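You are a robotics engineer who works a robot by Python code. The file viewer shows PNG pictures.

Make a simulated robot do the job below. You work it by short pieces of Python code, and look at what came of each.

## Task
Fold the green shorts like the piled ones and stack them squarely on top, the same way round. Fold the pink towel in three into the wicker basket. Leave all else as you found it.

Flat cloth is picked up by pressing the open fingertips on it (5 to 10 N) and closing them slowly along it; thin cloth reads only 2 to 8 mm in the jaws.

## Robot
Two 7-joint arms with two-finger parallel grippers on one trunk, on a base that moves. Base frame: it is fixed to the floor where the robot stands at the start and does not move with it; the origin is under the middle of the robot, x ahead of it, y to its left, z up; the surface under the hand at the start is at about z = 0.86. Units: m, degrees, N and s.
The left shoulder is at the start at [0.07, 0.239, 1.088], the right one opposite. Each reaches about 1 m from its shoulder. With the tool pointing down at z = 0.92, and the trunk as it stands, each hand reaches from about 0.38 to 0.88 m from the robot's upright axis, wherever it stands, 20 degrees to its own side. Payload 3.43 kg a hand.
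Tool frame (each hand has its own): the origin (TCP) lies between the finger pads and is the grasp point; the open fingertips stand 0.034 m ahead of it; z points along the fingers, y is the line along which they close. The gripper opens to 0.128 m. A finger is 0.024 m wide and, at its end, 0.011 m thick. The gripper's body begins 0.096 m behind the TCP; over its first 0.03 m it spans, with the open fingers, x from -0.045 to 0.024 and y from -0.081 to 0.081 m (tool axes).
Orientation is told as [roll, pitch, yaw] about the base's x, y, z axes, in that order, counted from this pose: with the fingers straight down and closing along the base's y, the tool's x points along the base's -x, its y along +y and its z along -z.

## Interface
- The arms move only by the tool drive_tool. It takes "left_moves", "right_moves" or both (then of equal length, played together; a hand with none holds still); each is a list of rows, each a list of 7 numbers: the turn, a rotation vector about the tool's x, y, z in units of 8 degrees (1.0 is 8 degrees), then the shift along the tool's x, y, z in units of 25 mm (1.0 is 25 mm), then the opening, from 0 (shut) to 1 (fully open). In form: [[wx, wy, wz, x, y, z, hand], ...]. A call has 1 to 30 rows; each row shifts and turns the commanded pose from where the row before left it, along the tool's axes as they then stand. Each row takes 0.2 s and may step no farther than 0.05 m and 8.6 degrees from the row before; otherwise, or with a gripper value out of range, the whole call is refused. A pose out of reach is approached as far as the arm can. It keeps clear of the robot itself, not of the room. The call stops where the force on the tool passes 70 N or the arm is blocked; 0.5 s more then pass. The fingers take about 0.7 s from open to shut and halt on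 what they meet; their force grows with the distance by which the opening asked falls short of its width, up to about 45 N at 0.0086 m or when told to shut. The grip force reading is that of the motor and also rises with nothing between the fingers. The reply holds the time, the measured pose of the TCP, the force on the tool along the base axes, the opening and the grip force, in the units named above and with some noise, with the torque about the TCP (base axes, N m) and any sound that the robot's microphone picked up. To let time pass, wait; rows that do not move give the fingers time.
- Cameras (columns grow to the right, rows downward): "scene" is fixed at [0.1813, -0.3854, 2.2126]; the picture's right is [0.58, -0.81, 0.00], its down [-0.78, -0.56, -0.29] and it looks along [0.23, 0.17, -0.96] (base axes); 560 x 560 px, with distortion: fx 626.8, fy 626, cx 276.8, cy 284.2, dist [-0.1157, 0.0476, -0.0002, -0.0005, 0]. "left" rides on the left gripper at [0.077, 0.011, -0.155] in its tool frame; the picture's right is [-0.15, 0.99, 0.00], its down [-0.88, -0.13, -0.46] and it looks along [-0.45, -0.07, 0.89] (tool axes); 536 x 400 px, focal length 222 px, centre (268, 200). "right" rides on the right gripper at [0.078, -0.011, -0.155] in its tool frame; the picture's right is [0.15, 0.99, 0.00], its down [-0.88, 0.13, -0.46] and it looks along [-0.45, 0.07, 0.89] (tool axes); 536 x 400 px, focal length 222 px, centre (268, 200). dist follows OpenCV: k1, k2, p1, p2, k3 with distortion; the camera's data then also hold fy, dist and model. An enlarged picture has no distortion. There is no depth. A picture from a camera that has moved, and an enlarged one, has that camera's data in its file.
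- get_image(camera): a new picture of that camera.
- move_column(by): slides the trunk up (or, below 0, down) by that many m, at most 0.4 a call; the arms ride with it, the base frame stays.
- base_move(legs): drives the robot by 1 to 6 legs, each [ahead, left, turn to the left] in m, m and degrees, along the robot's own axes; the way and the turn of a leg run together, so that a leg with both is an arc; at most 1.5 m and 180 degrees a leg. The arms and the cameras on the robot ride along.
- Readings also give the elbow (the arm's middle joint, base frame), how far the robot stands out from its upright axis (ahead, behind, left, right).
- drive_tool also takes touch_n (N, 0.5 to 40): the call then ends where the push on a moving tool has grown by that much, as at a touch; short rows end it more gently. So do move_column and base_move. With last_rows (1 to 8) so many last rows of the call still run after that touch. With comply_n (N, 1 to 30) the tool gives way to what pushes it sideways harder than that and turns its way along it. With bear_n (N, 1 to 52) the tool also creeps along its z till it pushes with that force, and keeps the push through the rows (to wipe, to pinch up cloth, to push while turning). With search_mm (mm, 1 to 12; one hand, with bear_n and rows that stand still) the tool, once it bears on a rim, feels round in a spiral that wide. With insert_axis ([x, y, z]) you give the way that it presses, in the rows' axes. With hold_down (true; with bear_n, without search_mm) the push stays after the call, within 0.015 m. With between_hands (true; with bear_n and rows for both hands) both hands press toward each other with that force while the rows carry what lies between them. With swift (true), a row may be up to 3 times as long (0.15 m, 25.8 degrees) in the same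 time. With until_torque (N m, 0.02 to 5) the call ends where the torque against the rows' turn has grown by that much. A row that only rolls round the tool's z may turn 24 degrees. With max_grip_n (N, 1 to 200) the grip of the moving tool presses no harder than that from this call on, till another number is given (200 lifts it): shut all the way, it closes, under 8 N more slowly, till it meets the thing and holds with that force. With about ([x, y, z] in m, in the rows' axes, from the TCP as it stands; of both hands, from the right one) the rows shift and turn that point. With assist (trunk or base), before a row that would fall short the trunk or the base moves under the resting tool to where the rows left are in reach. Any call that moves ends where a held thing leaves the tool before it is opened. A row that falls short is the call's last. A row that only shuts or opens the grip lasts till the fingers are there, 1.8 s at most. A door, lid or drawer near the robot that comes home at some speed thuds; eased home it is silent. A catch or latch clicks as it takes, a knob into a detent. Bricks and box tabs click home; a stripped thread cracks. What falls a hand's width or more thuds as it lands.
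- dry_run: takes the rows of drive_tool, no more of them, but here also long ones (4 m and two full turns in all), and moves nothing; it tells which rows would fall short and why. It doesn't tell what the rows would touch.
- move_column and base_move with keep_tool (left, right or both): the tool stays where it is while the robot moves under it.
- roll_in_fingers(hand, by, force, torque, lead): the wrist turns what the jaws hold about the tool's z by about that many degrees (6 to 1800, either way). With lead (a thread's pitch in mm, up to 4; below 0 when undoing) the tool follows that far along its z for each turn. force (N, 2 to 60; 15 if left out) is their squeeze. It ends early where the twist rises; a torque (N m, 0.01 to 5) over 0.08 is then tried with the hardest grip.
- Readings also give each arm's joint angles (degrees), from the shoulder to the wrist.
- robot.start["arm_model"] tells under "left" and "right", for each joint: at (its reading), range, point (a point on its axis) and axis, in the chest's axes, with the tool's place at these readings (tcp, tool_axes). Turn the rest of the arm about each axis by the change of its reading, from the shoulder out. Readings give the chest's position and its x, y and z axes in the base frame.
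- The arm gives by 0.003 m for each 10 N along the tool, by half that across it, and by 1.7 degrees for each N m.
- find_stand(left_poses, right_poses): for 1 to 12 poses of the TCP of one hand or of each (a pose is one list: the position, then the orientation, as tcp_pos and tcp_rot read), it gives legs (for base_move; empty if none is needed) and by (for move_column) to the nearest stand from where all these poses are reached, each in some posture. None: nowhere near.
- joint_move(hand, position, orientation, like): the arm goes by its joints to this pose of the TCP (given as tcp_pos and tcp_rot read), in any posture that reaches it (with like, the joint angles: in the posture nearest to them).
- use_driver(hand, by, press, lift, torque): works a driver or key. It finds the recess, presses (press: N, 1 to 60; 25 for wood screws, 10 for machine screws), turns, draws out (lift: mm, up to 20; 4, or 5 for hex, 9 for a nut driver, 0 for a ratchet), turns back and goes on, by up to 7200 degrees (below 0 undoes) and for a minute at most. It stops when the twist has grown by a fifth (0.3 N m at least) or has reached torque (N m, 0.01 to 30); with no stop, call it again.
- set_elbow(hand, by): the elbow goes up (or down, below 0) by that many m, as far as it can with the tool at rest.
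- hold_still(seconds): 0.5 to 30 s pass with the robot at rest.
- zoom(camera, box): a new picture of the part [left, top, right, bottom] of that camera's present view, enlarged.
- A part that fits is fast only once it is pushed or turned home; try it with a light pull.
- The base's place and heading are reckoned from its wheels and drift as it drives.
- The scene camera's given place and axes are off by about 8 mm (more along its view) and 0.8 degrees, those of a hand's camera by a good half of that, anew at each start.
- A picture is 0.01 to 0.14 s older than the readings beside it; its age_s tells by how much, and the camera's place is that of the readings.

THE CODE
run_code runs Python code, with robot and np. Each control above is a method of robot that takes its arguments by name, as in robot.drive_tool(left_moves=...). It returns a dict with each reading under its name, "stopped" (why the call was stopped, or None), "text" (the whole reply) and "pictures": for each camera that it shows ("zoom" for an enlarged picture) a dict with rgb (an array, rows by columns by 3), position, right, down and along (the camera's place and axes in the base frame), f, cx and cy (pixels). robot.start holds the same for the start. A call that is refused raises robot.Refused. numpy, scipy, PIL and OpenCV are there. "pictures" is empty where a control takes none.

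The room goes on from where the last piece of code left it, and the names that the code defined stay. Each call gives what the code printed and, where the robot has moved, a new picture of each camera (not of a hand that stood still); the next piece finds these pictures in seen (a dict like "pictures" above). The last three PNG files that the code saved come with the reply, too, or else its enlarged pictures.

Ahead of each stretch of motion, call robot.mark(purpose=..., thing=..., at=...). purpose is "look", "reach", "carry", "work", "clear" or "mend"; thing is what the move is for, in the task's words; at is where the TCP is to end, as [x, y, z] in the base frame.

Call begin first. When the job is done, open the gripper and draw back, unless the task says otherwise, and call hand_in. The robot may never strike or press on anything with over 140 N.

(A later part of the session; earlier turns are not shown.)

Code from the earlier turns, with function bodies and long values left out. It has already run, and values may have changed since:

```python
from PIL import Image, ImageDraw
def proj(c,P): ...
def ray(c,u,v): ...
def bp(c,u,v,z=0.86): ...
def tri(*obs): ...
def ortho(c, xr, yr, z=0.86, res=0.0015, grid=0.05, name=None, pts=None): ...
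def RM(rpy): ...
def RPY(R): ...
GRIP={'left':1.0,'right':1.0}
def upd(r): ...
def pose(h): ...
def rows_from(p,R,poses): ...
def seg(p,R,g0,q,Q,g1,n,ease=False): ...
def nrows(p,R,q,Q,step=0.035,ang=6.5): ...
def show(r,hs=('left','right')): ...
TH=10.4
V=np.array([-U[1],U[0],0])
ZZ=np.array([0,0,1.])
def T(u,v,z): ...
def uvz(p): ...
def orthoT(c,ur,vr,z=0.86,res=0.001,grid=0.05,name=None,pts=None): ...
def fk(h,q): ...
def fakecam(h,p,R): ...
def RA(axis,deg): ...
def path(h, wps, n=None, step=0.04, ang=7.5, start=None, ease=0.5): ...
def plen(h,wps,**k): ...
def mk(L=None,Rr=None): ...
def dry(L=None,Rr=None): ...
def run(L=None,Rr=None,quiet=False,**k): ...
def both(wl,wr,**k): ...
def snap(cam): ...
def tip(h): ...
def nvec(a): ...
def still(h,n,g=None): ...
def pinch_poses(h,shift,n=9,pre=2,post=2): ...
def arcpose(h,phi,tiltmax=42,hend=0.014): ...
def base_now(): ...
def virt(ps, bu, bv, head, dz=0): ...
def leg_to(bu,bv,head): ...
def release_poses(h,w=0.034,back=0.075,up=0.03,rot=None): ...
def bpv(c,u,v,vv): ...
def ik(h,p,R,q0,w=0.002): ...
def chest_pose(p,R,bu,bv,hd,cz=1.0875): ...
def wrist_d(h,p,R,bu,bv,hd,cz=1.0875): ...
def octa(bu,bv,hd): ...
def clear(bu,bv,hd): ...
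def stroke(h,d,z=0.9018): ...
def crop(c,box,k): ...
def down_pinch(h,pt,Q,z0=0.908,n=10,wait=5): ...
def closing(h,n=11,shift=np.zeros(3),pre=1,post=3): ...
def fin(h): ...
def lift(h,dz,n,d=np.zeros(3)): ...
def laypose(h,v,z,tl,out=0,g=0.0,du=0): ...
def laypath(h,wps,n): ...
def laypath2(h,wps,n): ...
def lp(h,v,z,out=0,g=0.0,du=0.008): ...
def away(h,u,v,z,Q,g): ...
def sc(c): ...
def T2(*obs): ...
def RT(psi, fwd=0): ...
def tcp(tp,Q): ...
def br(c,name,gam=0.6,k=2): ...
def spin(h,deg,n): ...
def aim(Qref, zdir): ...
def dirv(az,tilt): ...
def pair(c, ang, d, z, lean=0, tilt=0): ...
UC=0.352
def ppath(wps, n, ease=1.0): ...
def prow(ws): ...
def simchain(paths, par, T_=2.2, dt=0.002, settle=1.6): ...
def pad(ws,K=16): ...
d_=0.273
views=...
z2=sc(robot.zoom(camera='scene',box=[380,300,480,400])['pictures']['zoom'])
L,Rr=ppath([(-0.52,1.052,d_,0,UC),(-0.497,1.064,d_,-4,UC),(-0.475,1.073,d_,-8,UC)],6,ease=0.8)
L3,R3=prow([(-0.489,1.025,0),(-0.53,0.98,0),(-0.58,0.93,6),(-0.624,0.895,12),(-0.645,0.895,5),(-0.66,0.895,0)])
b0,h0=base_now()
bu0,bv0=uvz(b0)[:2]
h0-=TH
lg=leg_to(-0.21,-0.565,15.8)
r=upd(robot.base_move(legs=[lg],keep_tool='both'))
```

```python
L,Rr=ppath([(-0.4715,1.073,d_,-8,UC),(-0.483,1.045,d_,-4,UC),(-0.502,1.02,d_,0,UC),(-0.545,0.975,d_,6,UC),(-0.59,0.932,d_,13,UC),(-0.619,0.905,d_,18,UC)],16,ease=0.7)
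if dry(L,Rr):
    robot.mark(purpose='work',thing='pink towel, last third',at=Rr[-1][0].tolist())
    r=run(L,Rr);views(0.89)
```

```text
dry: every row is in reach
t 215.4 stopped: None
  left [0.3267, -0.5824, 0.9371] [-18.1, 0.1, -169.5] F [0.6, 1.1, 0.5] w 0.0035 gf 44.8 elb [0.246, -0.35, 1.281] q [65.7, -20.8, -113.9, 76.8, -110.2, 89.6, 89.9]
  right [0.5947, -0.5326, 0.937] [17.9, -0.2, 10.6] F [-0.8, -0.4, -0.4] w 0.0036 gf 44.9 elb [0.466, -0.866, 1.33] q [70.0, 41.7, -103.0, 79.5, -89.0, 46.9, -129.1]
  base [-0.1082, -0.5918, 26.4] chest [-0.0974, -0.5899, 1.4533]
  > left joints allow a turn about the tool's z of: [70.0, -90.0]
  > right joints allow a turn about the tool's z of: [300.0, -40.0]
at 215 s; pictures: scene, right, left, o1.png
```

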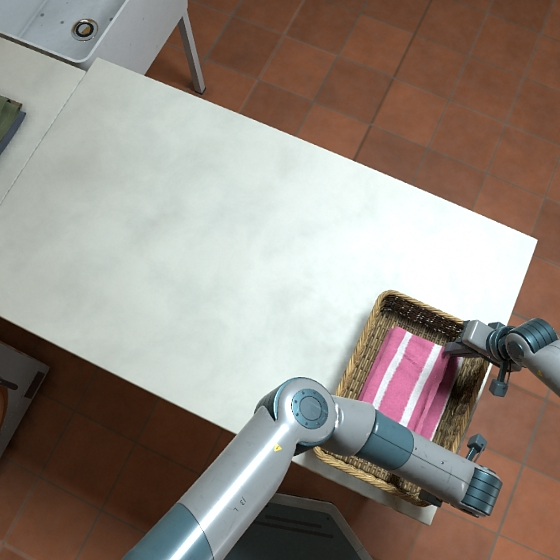

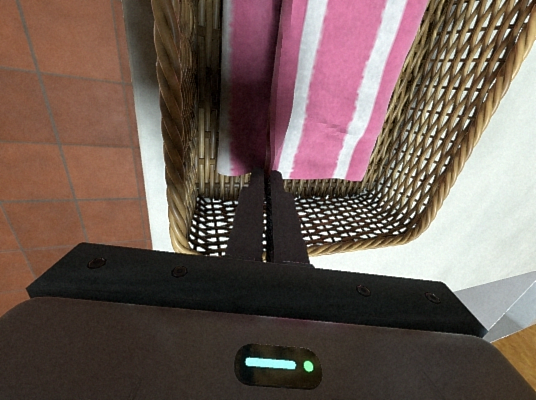

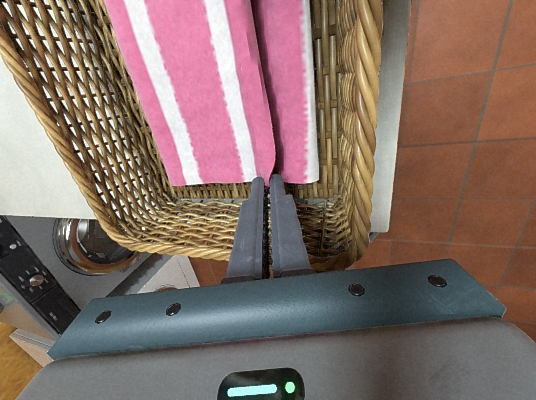

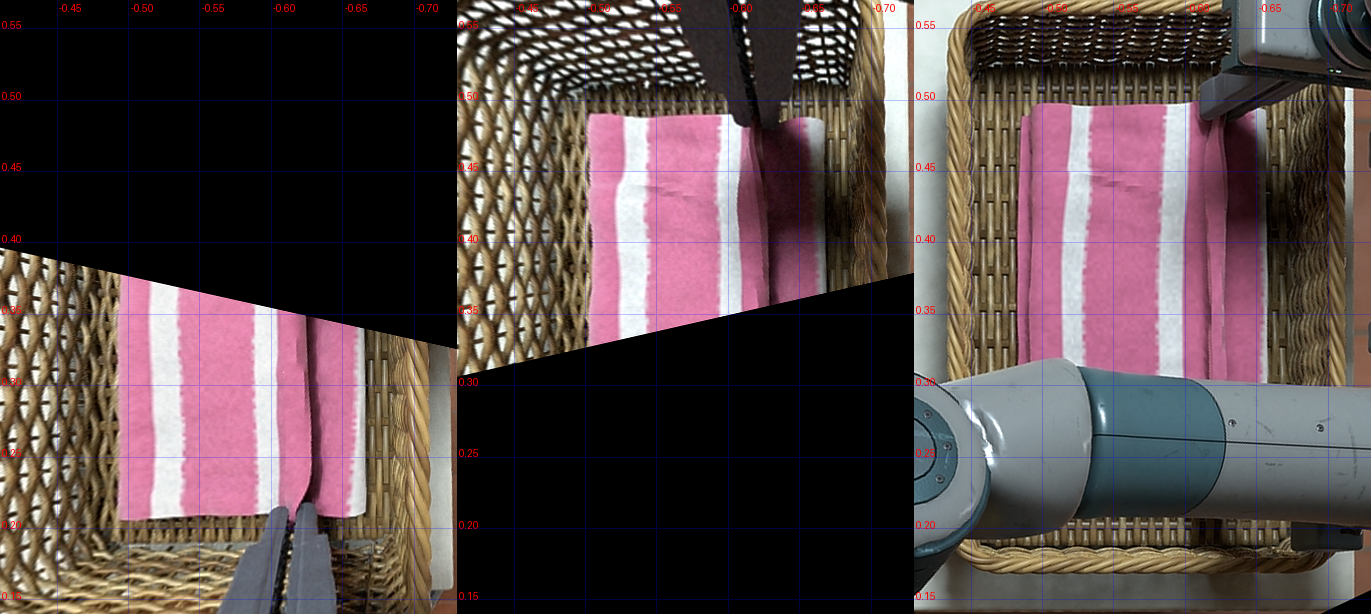

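```python
def prow2(ws,d=d_):
    P_=[(pair((UC,v),0,d,z,0,tl),w/0.128) for v,z,tl,w in ws]
    return [(x[0][0],x[0][1],g) for x,g in P_],[(x[1][0],x[1][1],g) for x,g in P_]
L,Rr=prow2([(-0.620,0.902,16,0),(-0.625,0.900,14,0.017),(-0.626,0.899,12,0.017),(-0.633,0.898,8,0.017),(-0.642,0.898,3,0.017),(-0.650,0.898,-2,0.017),(-0.656,0.900,-6,0.017),(-0.658,0.912,-7,0.017),(-0.655,0.94,-7,0.017),(-0.645,0.975,-6,0.017),(-0.63,1.0,-4,0.017)])
if dry(L,Rr):
    robot.mark(purpose='clear',thing='pink towel in the basket',at=Rr[-1][0].tolist())
    r=run(L,Rr);views(0.89)
```

```text
dry: every row is in reach
t 218.2 stopped: None
  left [0.3254, -0.5778, 1.0338] [4.0, 0.0, -169.6] F [-0.4, -0.4, -0.4] w 0.0175 gf 0.1 elb [0.245, -0.235, 1.317] q [72.0, -6.0, -101.6, 100.5, -110.0, 80.2, 93.5]
  right [0.5941, -0.5291, 1.0345] [-3.9, 0.0, 10.1] F [-0.2, 0.1, 0.0] w 0.0167 gf 0.2 elb [0.491, -0.809, 1.409] q [84.9, 35.1, -110.3, 85.7, -94.5, 70.1, -111.1]
  base [-0.1082, -0.5918, 26.4] chest [-0.0972, -0.5886, 1.453]
  > left joints allow a turn about the tool's z of: [270.0, -100.0]
  > right joints allow a turn about the tool's z of: [280.0, -60.0]
at 218 s; pictures: scene, right, left, o1.png
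```

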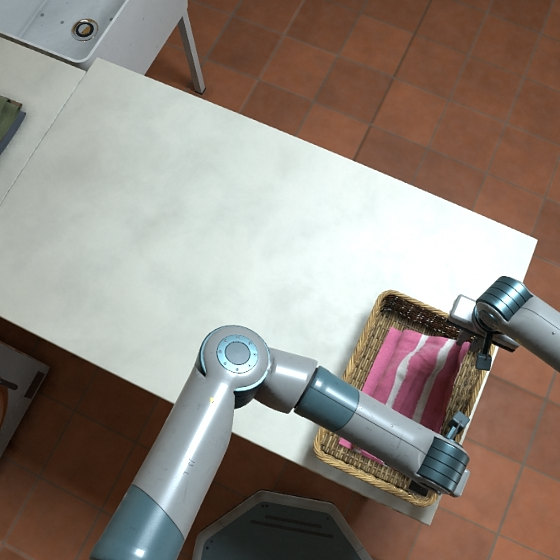

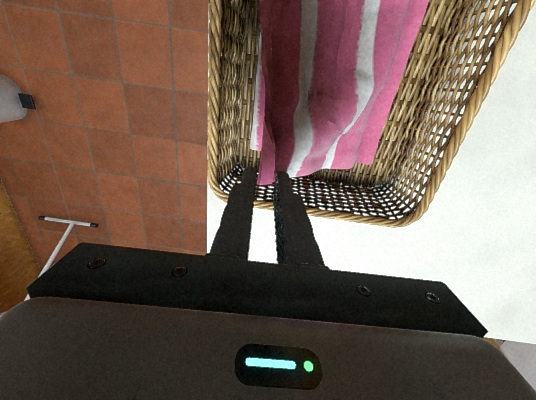

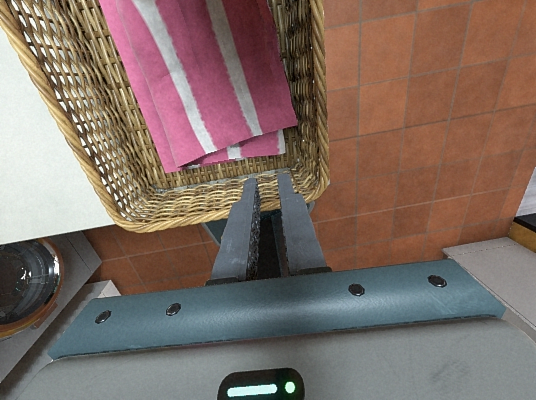

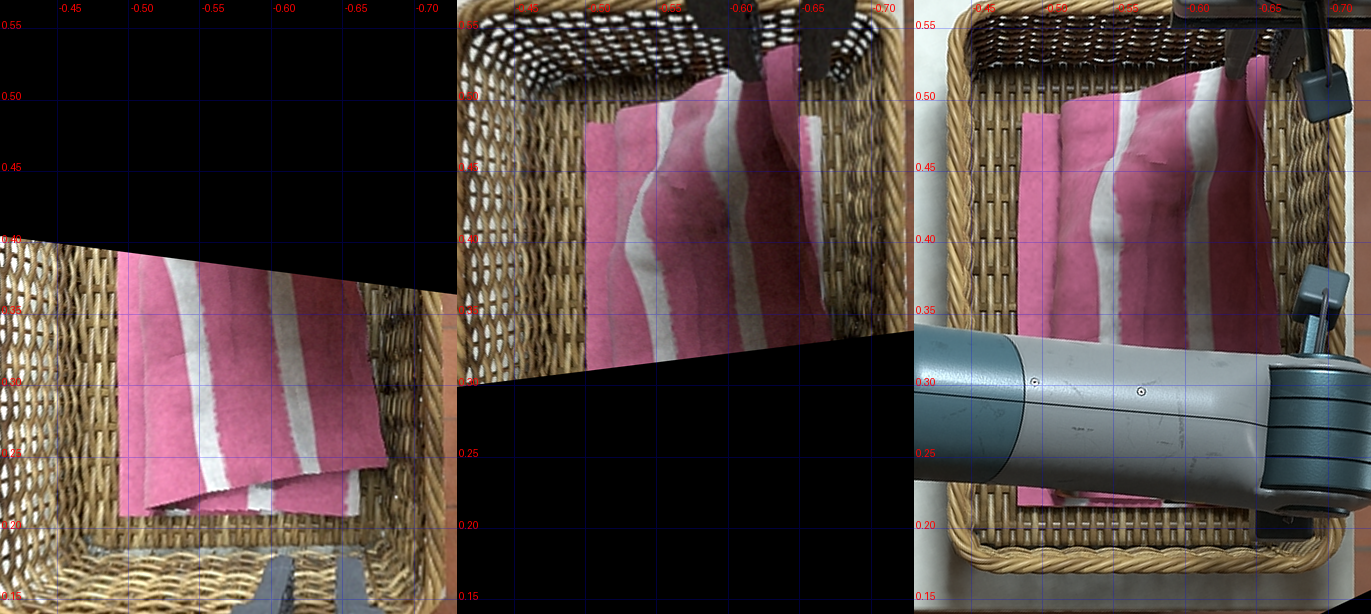

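```python
robot.mark(purpose='mend',thing='pink towel, far corner caught in the fingers',at=pair((UC,-0.634),0,d_,0.905)[1][0].tolist())
_,Rr=prow2([(-0.632,0.98,-3,0.017),(-0.635,0.955,0,0.017),(-0.638,0.93,3,0.017),(-0.640,0.912,5,0.017),(-0.640,0.906,5,0.017),(-0.634,0.906,5,0.034),(-0.627,0.908,4,0.052),(-0.627,0.910,4,0.052)])
r=run(None,Rr)
z1=robot.zoom(camera='right',box=[170,80,370,230])['pictures']['zoom']
```

```text
t 220.4 stopped: None
  left [0.3255, -0.5782, 1.0336] [3.9, -0.1, -169.5] F [-0.6, -0.3, -0.5] w 0.0175 gf 0.2 elb [0.245, -0.235, 1.317] q [72.0, -6.1, -101.6, 100.3, -109.8, 80.2, 93.4]
  right [0.5936, -0.5313, 0.9433] [4.0, 0.3, 10.7] F [0.1, -0.1, -0.1] w 0.0524 gf 0.0 elb [0.479, -0.82, 1.348] q [74.8, 35.9, -108.2, 79.0, -95.9, 57.8, -118.2]
  base [-0.1082, -0.5918, 26.4] chest [-0.0975, -0.5889, 1.453]
  > right joints allow a turn about the tool's z of: [290.0, -50.0]
at 220 s; pictures: scene, right, 352_zoom.png
```

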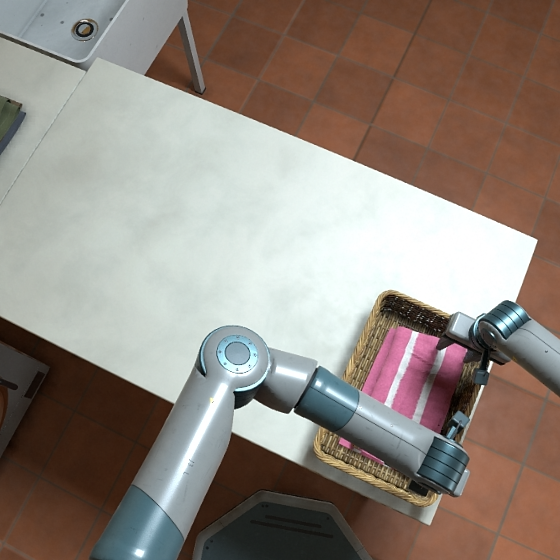

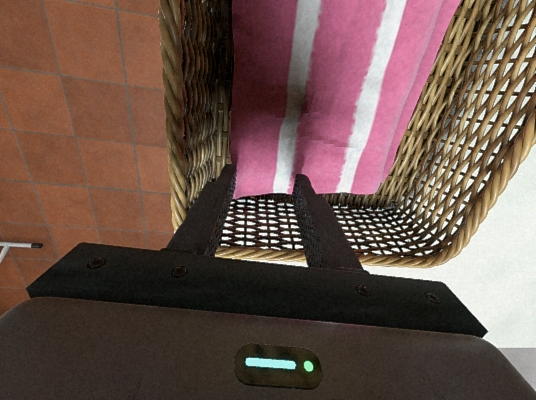

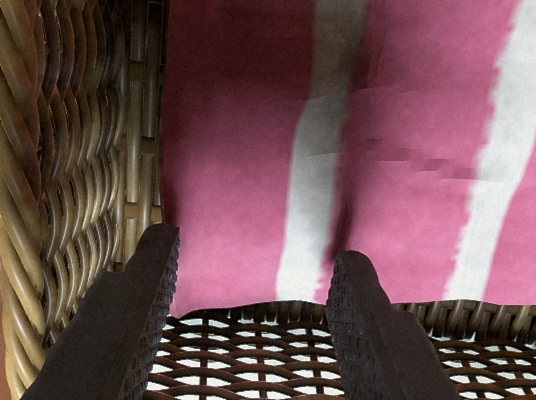

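```python
p,R=pose('right');g=GRIP['right']
Rr=[(p+ZZ*0.012-V*0.003,R,g),(p+ZZ*0.035-V*0.003,R,g),(p+ZZ*0.065+V*0.01,R,g),(p+ZZ*0.085+V*0.03,R,g)]
r=run(None,Rr);views(0.888)
z1=robot.zoom(camera='right',box=[170,0,450,210])['pictures']['zoom'];Image.fromarray(z1['rgb']).save('o2.png')
z3=robot.zoom(camera='left',box=[110,20,350,200])['pictures']['zoom'];Image.fromarray(z3['rgb']).save('o3.png')
```

```text
t 221.8 stopped: None
  left [0.3255, -0.5777, 1.0336] [3.9, -0.1, -169.5] F [-0.2, -0.2, -0.4] w 0.0175 gf 0.1 elb [0.245, -0.235, 1.316] q [72.1, -6.1, -101.6, 100.3, -109.8, 80.3, 93.4]
  right [0.5883, -0.5016, 1.0286] [4.0, 0.3, 10.7] F [0.1, 0.3, -0.2] w 0.0524 gf 0.1 elb [0.489, -0.816, 1.396] q [82.7, 36.0, -107.4, 85.5, -92.8, 64.3, -113.7]
  base [-0.1082, -0.5917, 26.4] chest [-0.0975, -0.5882, 1.4522]
  > right joints allow a turn about the tool's z of: [280.0, -50.0]
at 222 s; pictures: scene, right, o1.png, o2.png, o3.png
```

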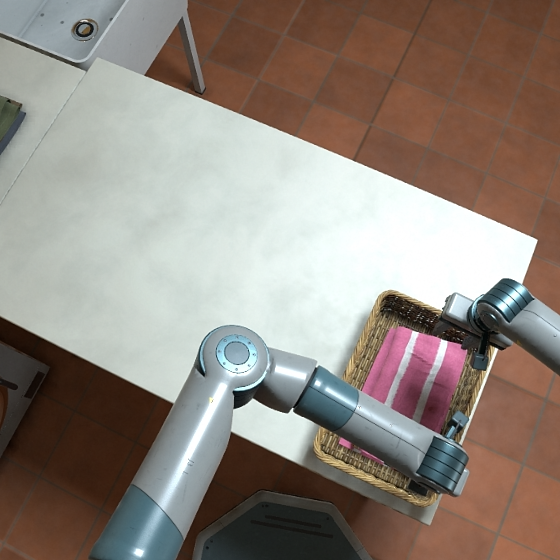

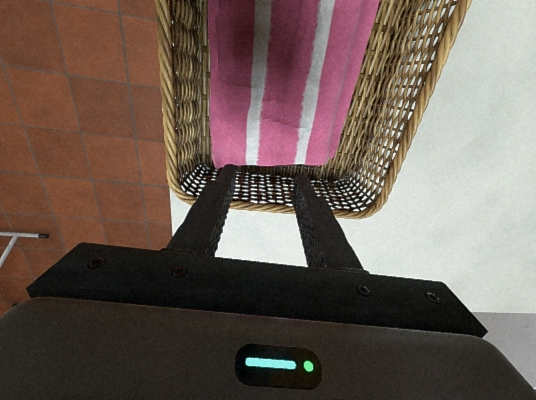

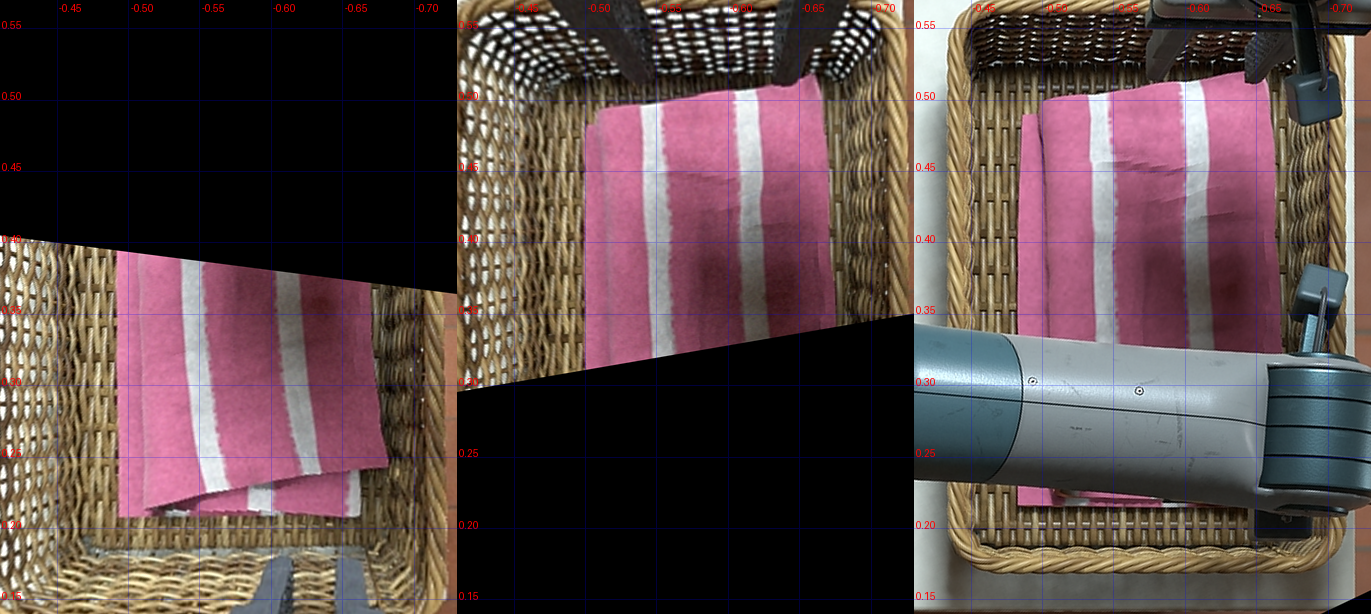

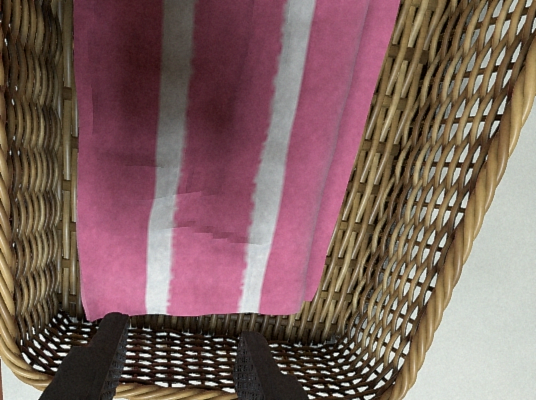

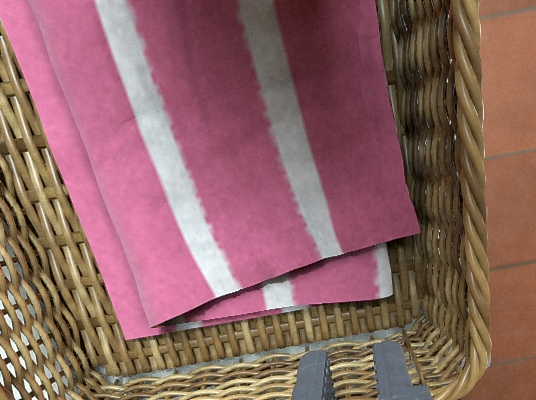

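```python
QS=RT(180,0);p0=T(0.268,-0.615,0)
pr,Rr_=pose('right')
L=path('left',[(p0+[0,0,0.975],QS,0.137),(p0+[0,0,0.926],QS,0.137)],n=7)
Rr=path('right',[(T(0.50,-0.66,1.13),RT(0,0),1.0)],n=7)
if dry(L,Rr):
    robot.mark(purpose='mend',thing='pink towel, skewed top layer',at=(T(0.241,-0.60,0.914)).tolist())
    r=run(L,Rr,quiet=True)
    p,R=pose('left')
    r=run([(np.array([p0[0],p0[1],z]),QS,0.137) for z in np.arange(0.923,0.899,-0.002)],None,touch_n=3)
    print(uvz(tip('left')))
    robot.zoom(camera='left',box=[150,70,390,250])
```

```text
dry: every row is in reach
t 225.8 stopped: stopped in row 8 (left hand): the force on the tool changed by as much as was asked; the commanded pose now lies on the row's line, as far along as the tool got
  left [0.3749, -0.5563, 0.9143] [0.1, -0.1, -169.8] F [0.0, 0.3, 2.6] w 0.0175 gf 0.0 elb [0.23, -0.268, 1.261] q [64.3, -9.3, -107.7, 79.2, -113.6, 73.4, 79.8]
  right [0.6109, -0.5588, 1.1298] [0.2, -0.2, 10.4] F [0.0, 0.7, -0.2] w 0.128 gf 0.1 elb [0.485, -0.864, 1.458] q [93.0, 42.8, -107.5, 91.4, -88.5, 74.2, -115.9]
  base [-0.1082, -0.5917, 26.4] chest [-0.0974, -0.5889, 1.4502]
  > left joints allow a turn about the tool's z of: [250.0, -120.0]
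  > stopped in row 8 (left hand): the force on the tool changed by as much as was asked; the commanded pose now lies on the row's line, as far along as the tool got
[ 0.2682586  -0.61489657  0.8803001 ]
at 226 s; pictures: scene, right, left, 364_zoom.png
```

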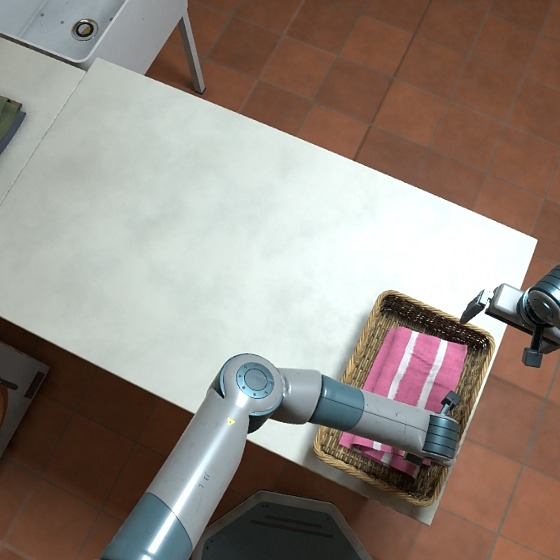

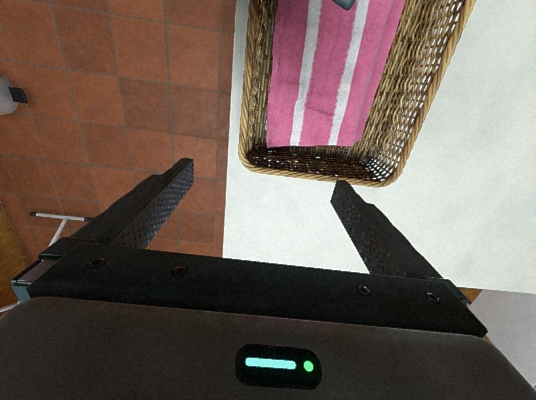

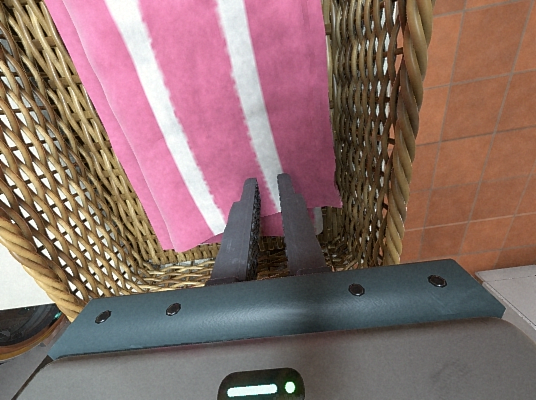

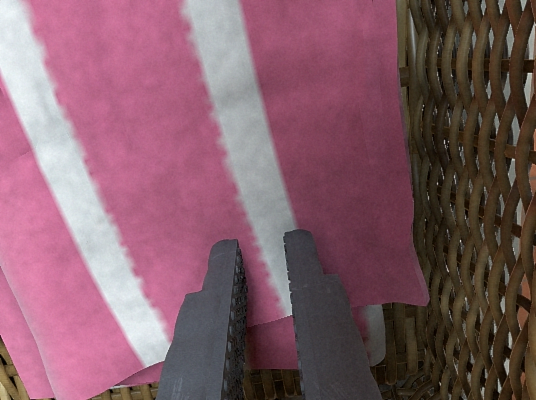

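```python
p,R=pose('left');dl=T(-0.027,0.017,0)
L=[(p+ZZ*0.0017,R,0.137)]+[(p+ZZ*0.0017+dl*t,R,0.137) for t in (0.1,0.25,0.4,0.55)]
r=run(L,None);views(0.882)
```

```text
t 227.1 stopped: None
  left [0.3591, -0.5499, 0.9158] [0.2, 0.0, -169.8] F [1.3, -0.9, 1.4] w 0.0175 gf 0.1 elb [0.227, -0.254, 1.26] q [64.4, -7.4, -108.1, 83.4, -114.8, 73.8, 82.4]
  right [0.6108, -0.5587, 1.1301] [0.2, -0.3, 10.4] F [0.1, 0.6, -0.1] w 0.128 gf 0.0 elb [0.485, -0.864, 1.458] q [93.0, 42.8, -107.5, 91.4, -88.5, 74.2, -115.9]
  base [-0.1082, -0.5918, 26.4] chest [-0.0974, -0.5889, 1.4502]
  > left joints allow a turn about the tool's z of: [260.0, -120.0]
at 227 s; pictures: scene, left, o1.png
```

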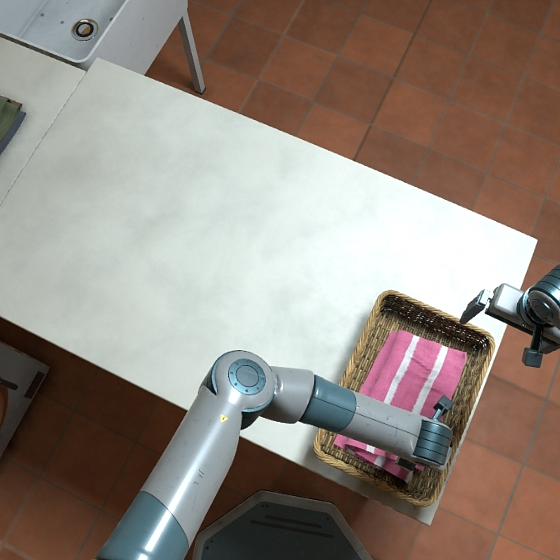

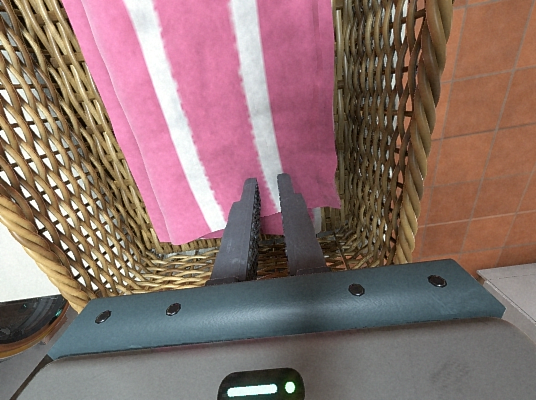

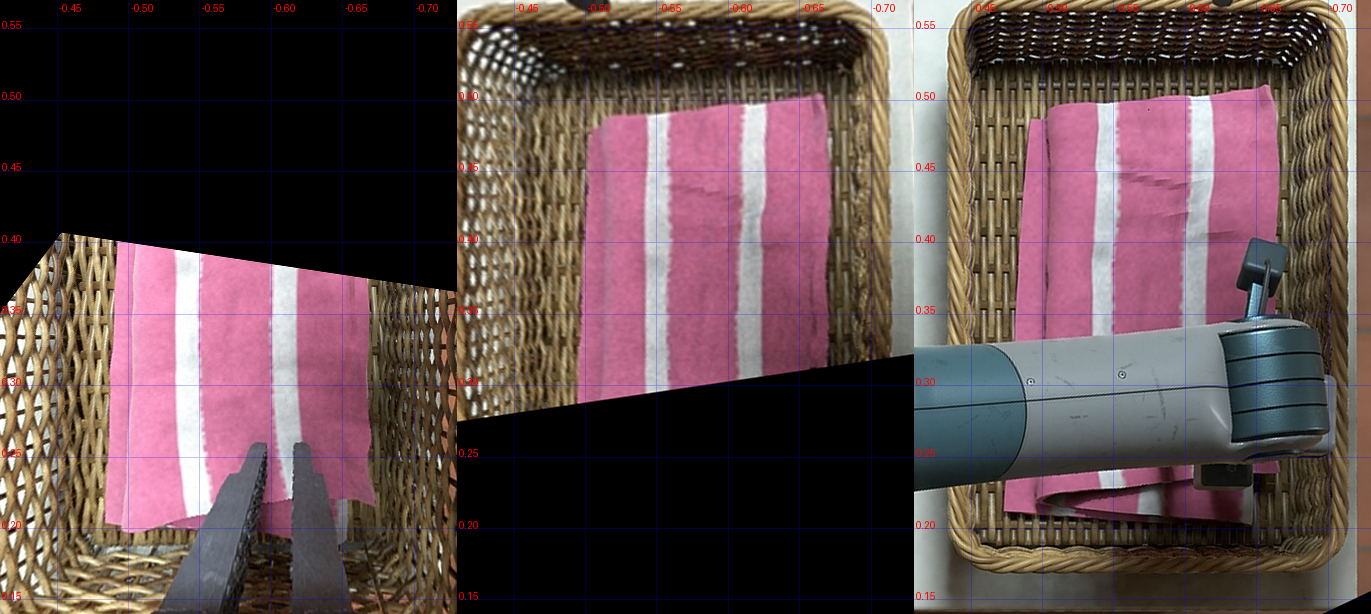

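```python
print(pose('left'), pose('right'), GRIP)
views(0.885)
```

```text
(array([ 0.3591, -0.5499,  0.9158]), array([[ 9.84195608e-01,  1.77083661e-01,  6.18141099e-04],
       [ 1.77084740e-01, -9.84189612e-01, -3.43548379e-03],
       [ 0.00000000e+00,  3.49065142e-03, -9.99993908e-01]])) (array([ 0.6108, -0.5587,  1.1301]), array([[-0.98355799, -0.18053602,  0.00451978],
       [-0.18051667,  0.98356218,  0.00437849],
       [-0.00523596,  0.0034906 , -0.9999802 ]])) {'left': 0.137, 'right': 1.0}
at 227 s; pictures: o1.png
```

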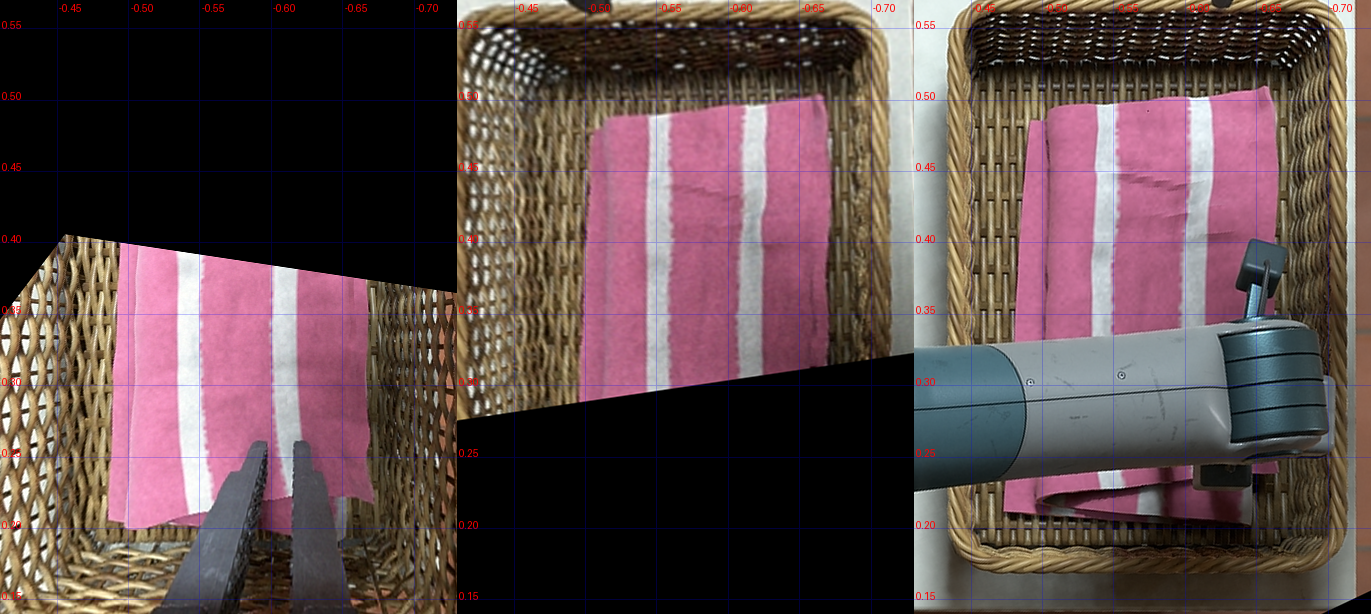

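```python
p,R=pose('left')
goal=T(0.25,-0.33,1.14)
robot.mark(purpose='clear',thing='pink towel',at=[float(x) for x in goal])
L=path('left',[(p+np.array([0,0,0.04]),R,0.137),(p+np.array([0,0,0.13]),R,0.3),(T(0.25,-0.50,1.12),R,0.8),(goal,R,1.0)])
print(len(L)); print(dry(L,None))
```

```text
13
dry: every row is in reach
True
at 227 s; pictures: scene
```

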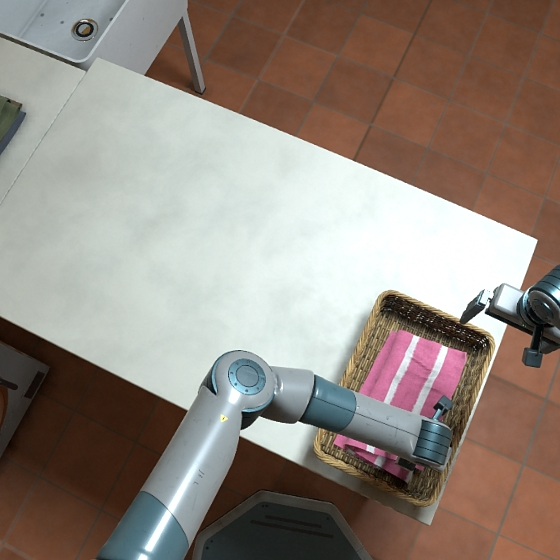

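```python
r=run(L,None)
views(0.885)
z=robot.zoom(camera='scene',box=[300,280,520,520])['pictures']['zoom']
Image.fromarray(z['rgb']).save('o2.png')
```

```text
t 230.4 stopped: None
  left [0.3034, -0.2799, 1.1409] [0.2, -0.1, -169.5] F [-0.2, -0.8, -0.4] w 0.128 gf 0.1 elb [0.109, -0.002, 1.406] q [83.8, 31.0, -94.0, 118.3, -98.3, 86.0, 72.0]
  right [0.6107, -0.5584, 1.13] [0.1, -0.3, 10.4] F [-0.1, 0.3, 0.5] w 0.128 gf 0.1 elb [0.484, -0.865, 1.458] q [93.0, 42.9, -107.5, 91.4, -88.5, 74.2, -116.0]
  base [-0.1082, -0.5918, 26.4] chest [-0.098, -0.5873, 1.4499]
  > left joints allow a turn about the tool's z of: [240.0, -100.0]
at 230 s; pictures: scene, left, o1.png, o2.png
```

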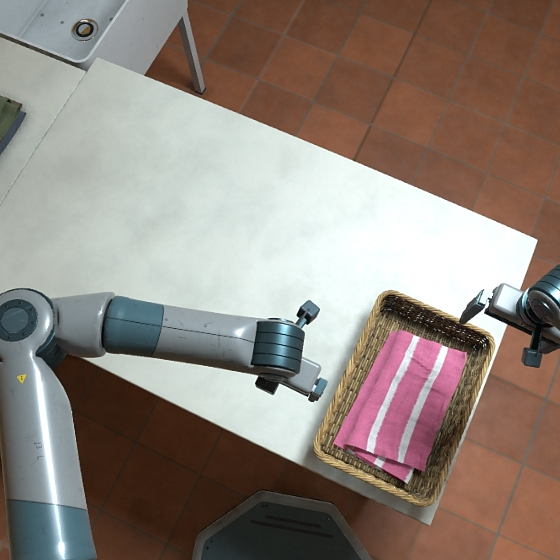

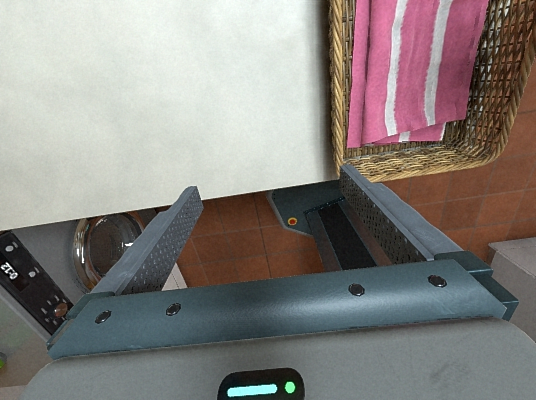

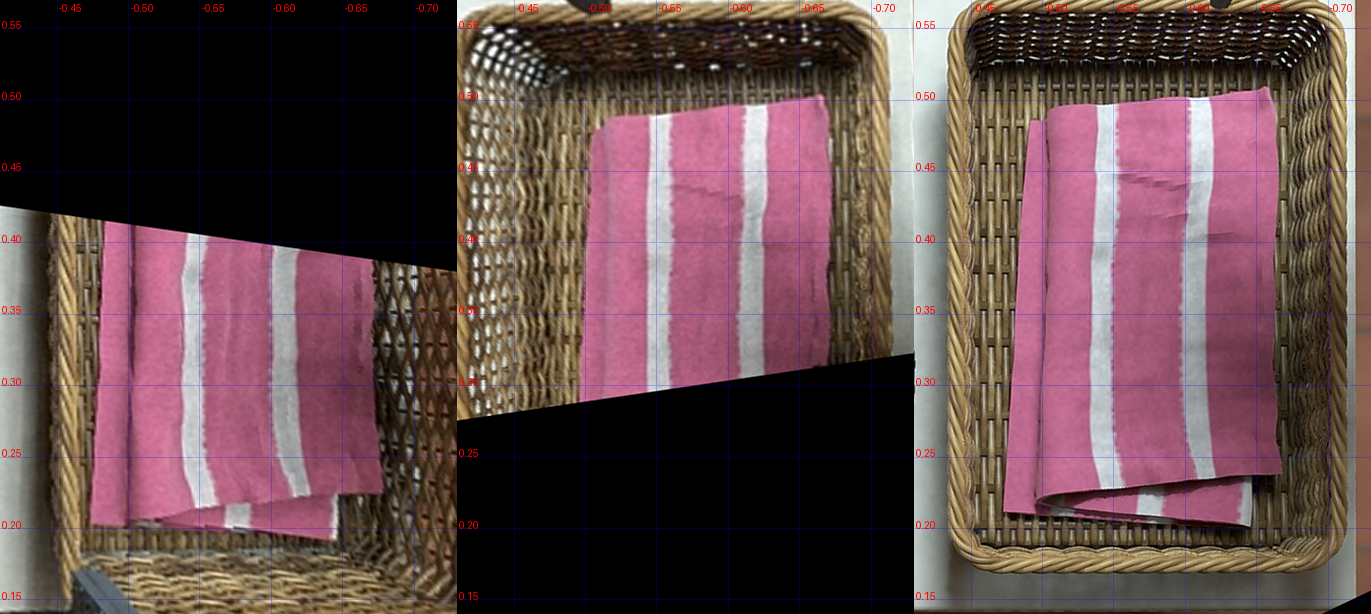

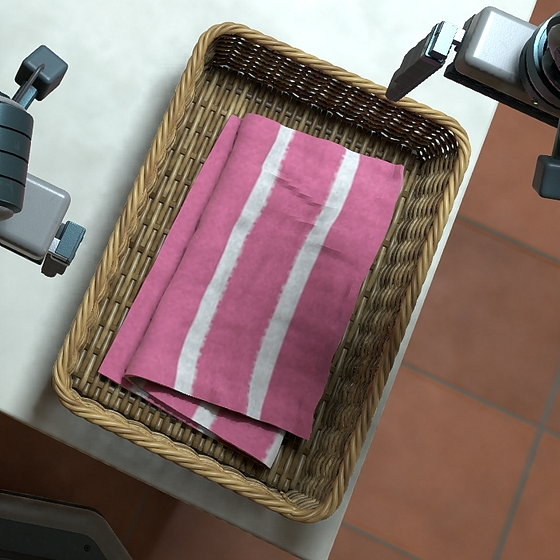

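```python
z1=robot.zoom(camera='scene',box=[365,425,455,515])['pictures']['zoom']
Image.fromarray(z1['rgb']).save('o1.png')
z2=robot.zoom(camera='left',box=[380,70,514,170])['pictures']['zoom']
Image.fromarray(z2['rgb']).save('o2.png')
z3=robot.zoom(camera='scene',box=[410,320,500,410])['pictures']['zoom']
Image.fromarray(z3['rgb']).save('o3.png')
print(z1['rgb'].shape,z2['rgb'].shape)
```

```text
(560, 560, 3) (400, 536, 3)
at 230 s; pictures: o1.png, o2.png, o3.png
```

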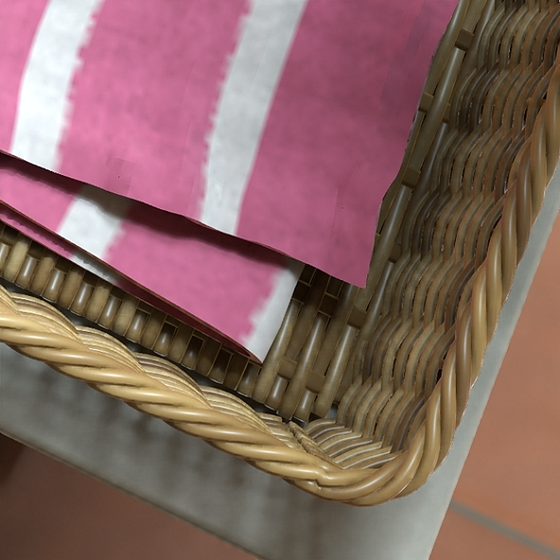

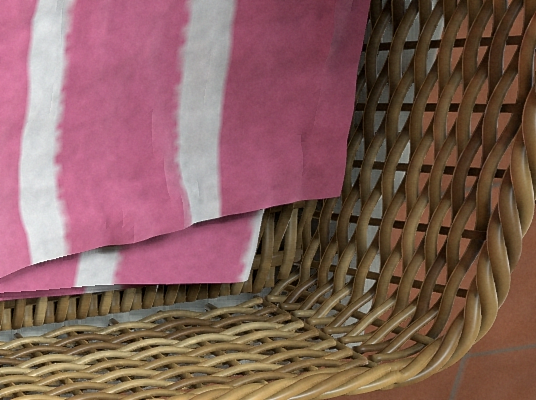

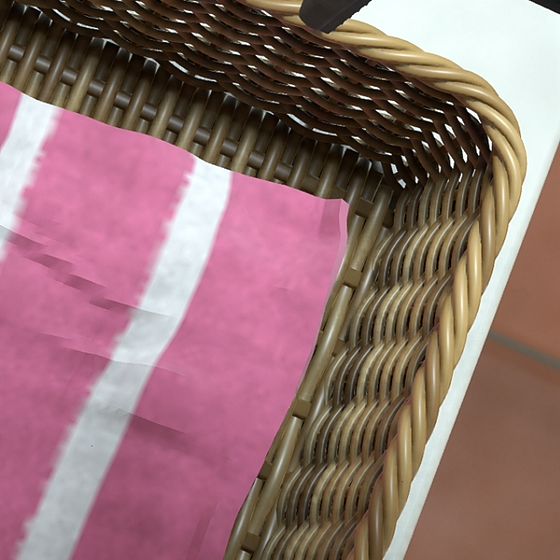

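```python
s1=sc(z1)
print('top corner',T2((s1,366,288),(z2,341,197)))
print('fold corner',T2((s1,262,363),(z2,249,281)))
print('stripe end top',T2((s1,237,236),(z2,221,217)))
print('stripe2 end top',T2((s1,56,173),(z2,68,255)))
s3=sc(z3)
print('far corner', uvz(bp(s3,346,200,0.885)), uvz(bp(s3,230,172,0.885)))
for px in [(377,240),(385,190),(420,100),(455,10),(305,265),(290,305)]:
    print(px, uvz(bp(s1,*px,0.885)).round(4))
for px in [(335,420),(370,320),(410,210),(450,110),(485,10)]:
    print('wall base',px, uvz(bp(s1,*px,0.875)).round(4))
```

```text
top corner ([0.2332, -0.6613, 0.9103], 0.004)
fold corner ([0.1976, -0.6415, 0.8957], 0.0034)
stripe end top ([0.2309, -0.6164, 0.9062], 0.0038)
stripe2 end top ([0.2242, -0.5528, 0.9086], 0.0032)
far corner [ 0.50999688 -0.65709836  0.885     ] [ 0.50171411 -0.61597823  0.885     ]
(377, 240) [ 0.2554 -0.6663  0.885 ]
(385, 190) [ 0.2721 -0.6627  0.885 ]
(420, 100) [ 0.3054 -0.6627  0.885 ]
(455, 10) [ 0.3392 -0.6627  0.885 ]
(305, 265) [ 0.2371 -0.647   0.885 ]
(290, 305) [ 0.2227 -0.6472  0.885 ]
wall base (335, 420) [ 0.1952 -0.677   0.875 ]
wall base (370, 320) [ 0.2308 -0.6759  0.875 ]
wall base (410, 210) [ 0.2707 -0.6751  0.875 ]
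wall base (450, 110) [ 0.3082 -0.6755  0.875 ]
wall base (485, 10) [ 0.3454 -0.6743  0.875 ]
at 230 s; pictures: none, as the robot has not moved
```

```python
Q=RT(0,0)
vt=-0.663-0.064
goal=T(0.257,vt,0.915+0.034)
p,R=pose('right')
Rr=path('right',[(T(0.30,vt+0.004,1.085),Q,1.0),(T(0.257,vt,1.015),Q,1.0),(goal,Q,1.0)])
print(len(Rr))
for q in Rr: print(uvz(q[0]).round(3))
if dry(None,Rr):
    robot.mark(purpose='mend',thing='pink towel (skewed top layer)',at=[float(x) for x in goal])
    r=run(None,Rr)
    z1=robot.zoom(camera='scene',box=[365,415,465,515])['pictures']['zoom']
    Image.fromarray(z1['rgb']).save('o1.png')
    z2=robot.zoom(camera='left',box=[380,50,536,166])['pictures']['zoom']
    Image.fromarray(z2['rgb']).save('o2.png')
    z3=robot.zoom(camera='right',box=[110,130,310,280])['pictures']['zoom']
    Image.fromarray(z3['rgb']).save('o3.png')
```

```text
11
[ 0.467 -0.672  1.129]
[ 0.433 -0.685  1.126]
[ 0.399 -0.697  1.121]
[ 0.367 -0.707  1.113]
[ 0.337 -0.716  1.103]
[ 0.31  -0.721  1.09 ]
[ 0.285 -0.725  1.073]
[ 0.263 -0.727  1.04 ]
[ 0.257 -0.727  1.008]
[ 0.257 -0.727  0.978]
[ 0.257 -0.727  0.949]
dry: every row is in reach
t 233.1 stopped: None
  left [0.3035, -0.2804, 1.1409] [0.1, 0.0, -169.4] F [0.2, -0.3, -0.1] w 0.128 gf 0.1 elb [0.11, -0.002, 1.412] q [84.7, 30.8, -95.2, 118.1, -97.9, 85.1, 72.1]
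  right [0.3836, -0.669, 0.9488] [-0.1, -0.1, 10.4] F [0.1, 0.6, 0.0] w 0.128 gf 0.1 elb [0.442, -0.956, 1.356] q [73.1, 54.4, -118.5, 124.4, -125.6, 63.3, -82.5]
  base [-0.1082, -0.5918, 26.4] chest [-0.0987, -0.588, 1.4495]
  > right joints allow a turn about the tool's z of: [270.0, -100.0]
at 233 s; pictures: scene, right, o1.png, o2.png, o3.png
```

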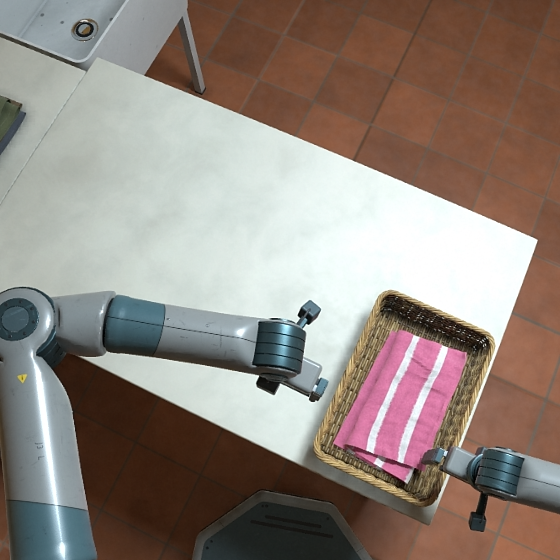

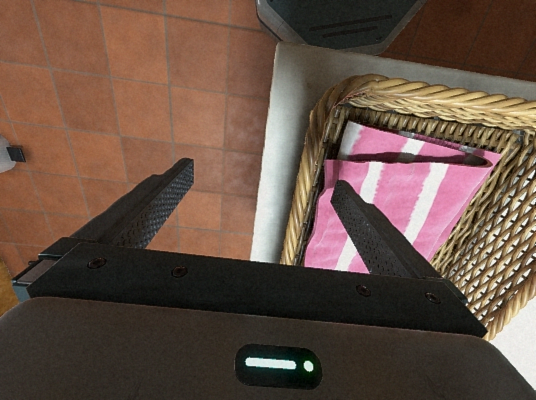

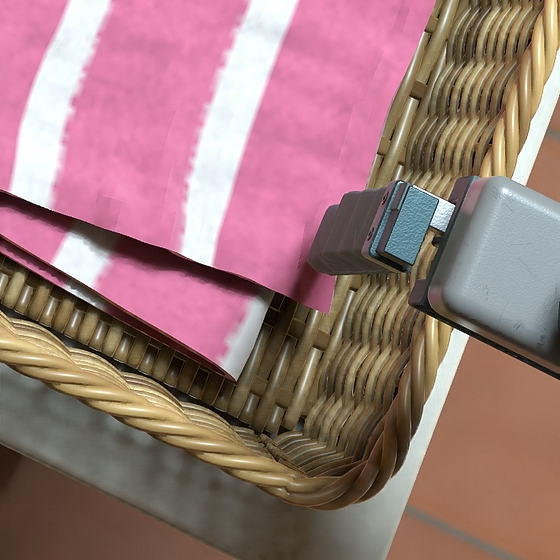

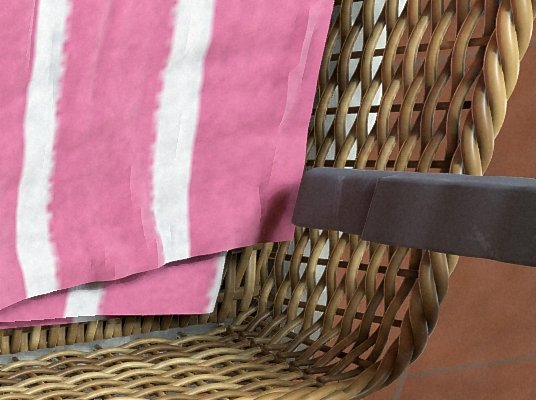

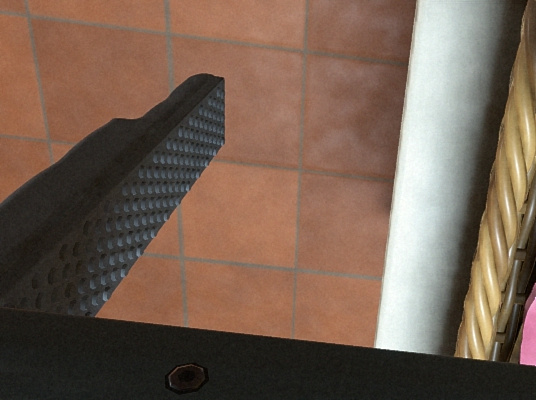

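```python
s1=sc(z1)
print('tip near',T2((s1,309,262),(z2,292,222)))
print('tip far',T2((s1,328,207),(z2,303,170)))
print('top corner',T2((s1,331,312),(z2,294,239)))
print('fold corner',T2((s1,236,382),(z2,212,312)))
z3=robot.zoom(camera='right',box=[290,105,424,205])['pictures']['zoom']
Image.fromarray(z3['rgb']).save('o3.png')
print(uvz(tip('right')))
```

```text
tip near ([0.2455, -0.644, 0.9281], 0.0038)
tip far ([0.2671, -0.6436, 0.9272], 0.0035)
top corner ([0.2338, -0.6612, 0.911], 0.0042)
fold corner ([0.1973, -0.6416, 0.8943], 0.0036)
[ 0.25659005 -0.7273158   0.9148001 ]
at 233 s; pictures: o3.png
```

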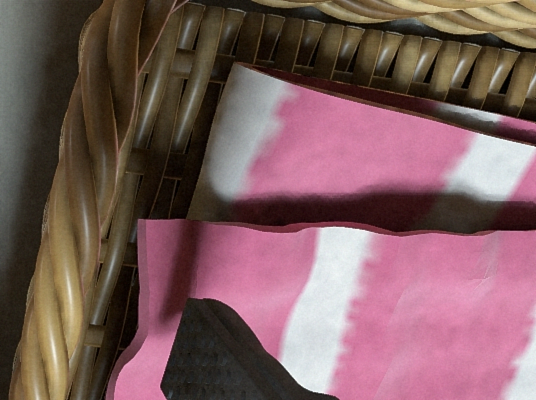

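```python
print('fold corner',uvz(bp(z3,236,63,0.881)).round(4),'fold@edge',uvz(bp(z3,188,218,0.881)).round(4))
print('top corner',uvz(bp(z3,139,219,0.898)).round(4), uvz(bp(z3,137,325,0.895)).round(4), uvz(bp(z3,107,395,0.898)).round(4))
print('tip pad corner',uvz(bp(z3,189,298,0.915)).round(4),uvz(bp(z3,161,380,0.915)).round(4),uvz(bp(z3,222,301,0.915)).round(4))
print('wall base',uvz(bp(z3,185,10,0.872)).round(4),uvz(bp(z3,125,180,0.872)).round(4),uvz(bp(z3,85,340,0.872)).round(4))
print('top corner s+r',T2((s1,331,312),(z3,139,219)),'fold s+r',T2((s1,236,382),(z3,236,63)))
print('top corner l+r',T2((z2,294,239),(z3,139,219)),'fold l+r',T2((z2,212,312),(z3,236,63)))
```

```text
fold corner [ 0.196  -0.6595  0.881 ] fold@edge [ 0.2344 -0.6599  0.881 ]
top corner [ 0.232  -0.6775  0.898 ] [ 0.2599 -0.6698  0.895 ] [ 0.2793 -0.6734  0.898 ]
tip pad corner [ 0.2439 -0.6665  0.915 ] [ 0.2651 -0.6671  0.915 ] [ 0.2435 -0.6589  0.915 ]
wall base [ 0.1868 -0.6722  0.872 ] [ 0.2291 -0.676   0.872 ] [ 0.2757 -0.6756  0.872 ]
top corner s+r ([0.2396, -0.6706, 0.8741], 0.0014) fold s+r ([0.2003, -0.6509, 0.857], 0.0023)
top corner l+r ([0.2295, -0.6747, 0.8937], 0.0039) fold l+r ([0.1923, -0.6554, 0.8742], 0.0045)
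at 233 s; pictures: none, as the robot has not moved
```

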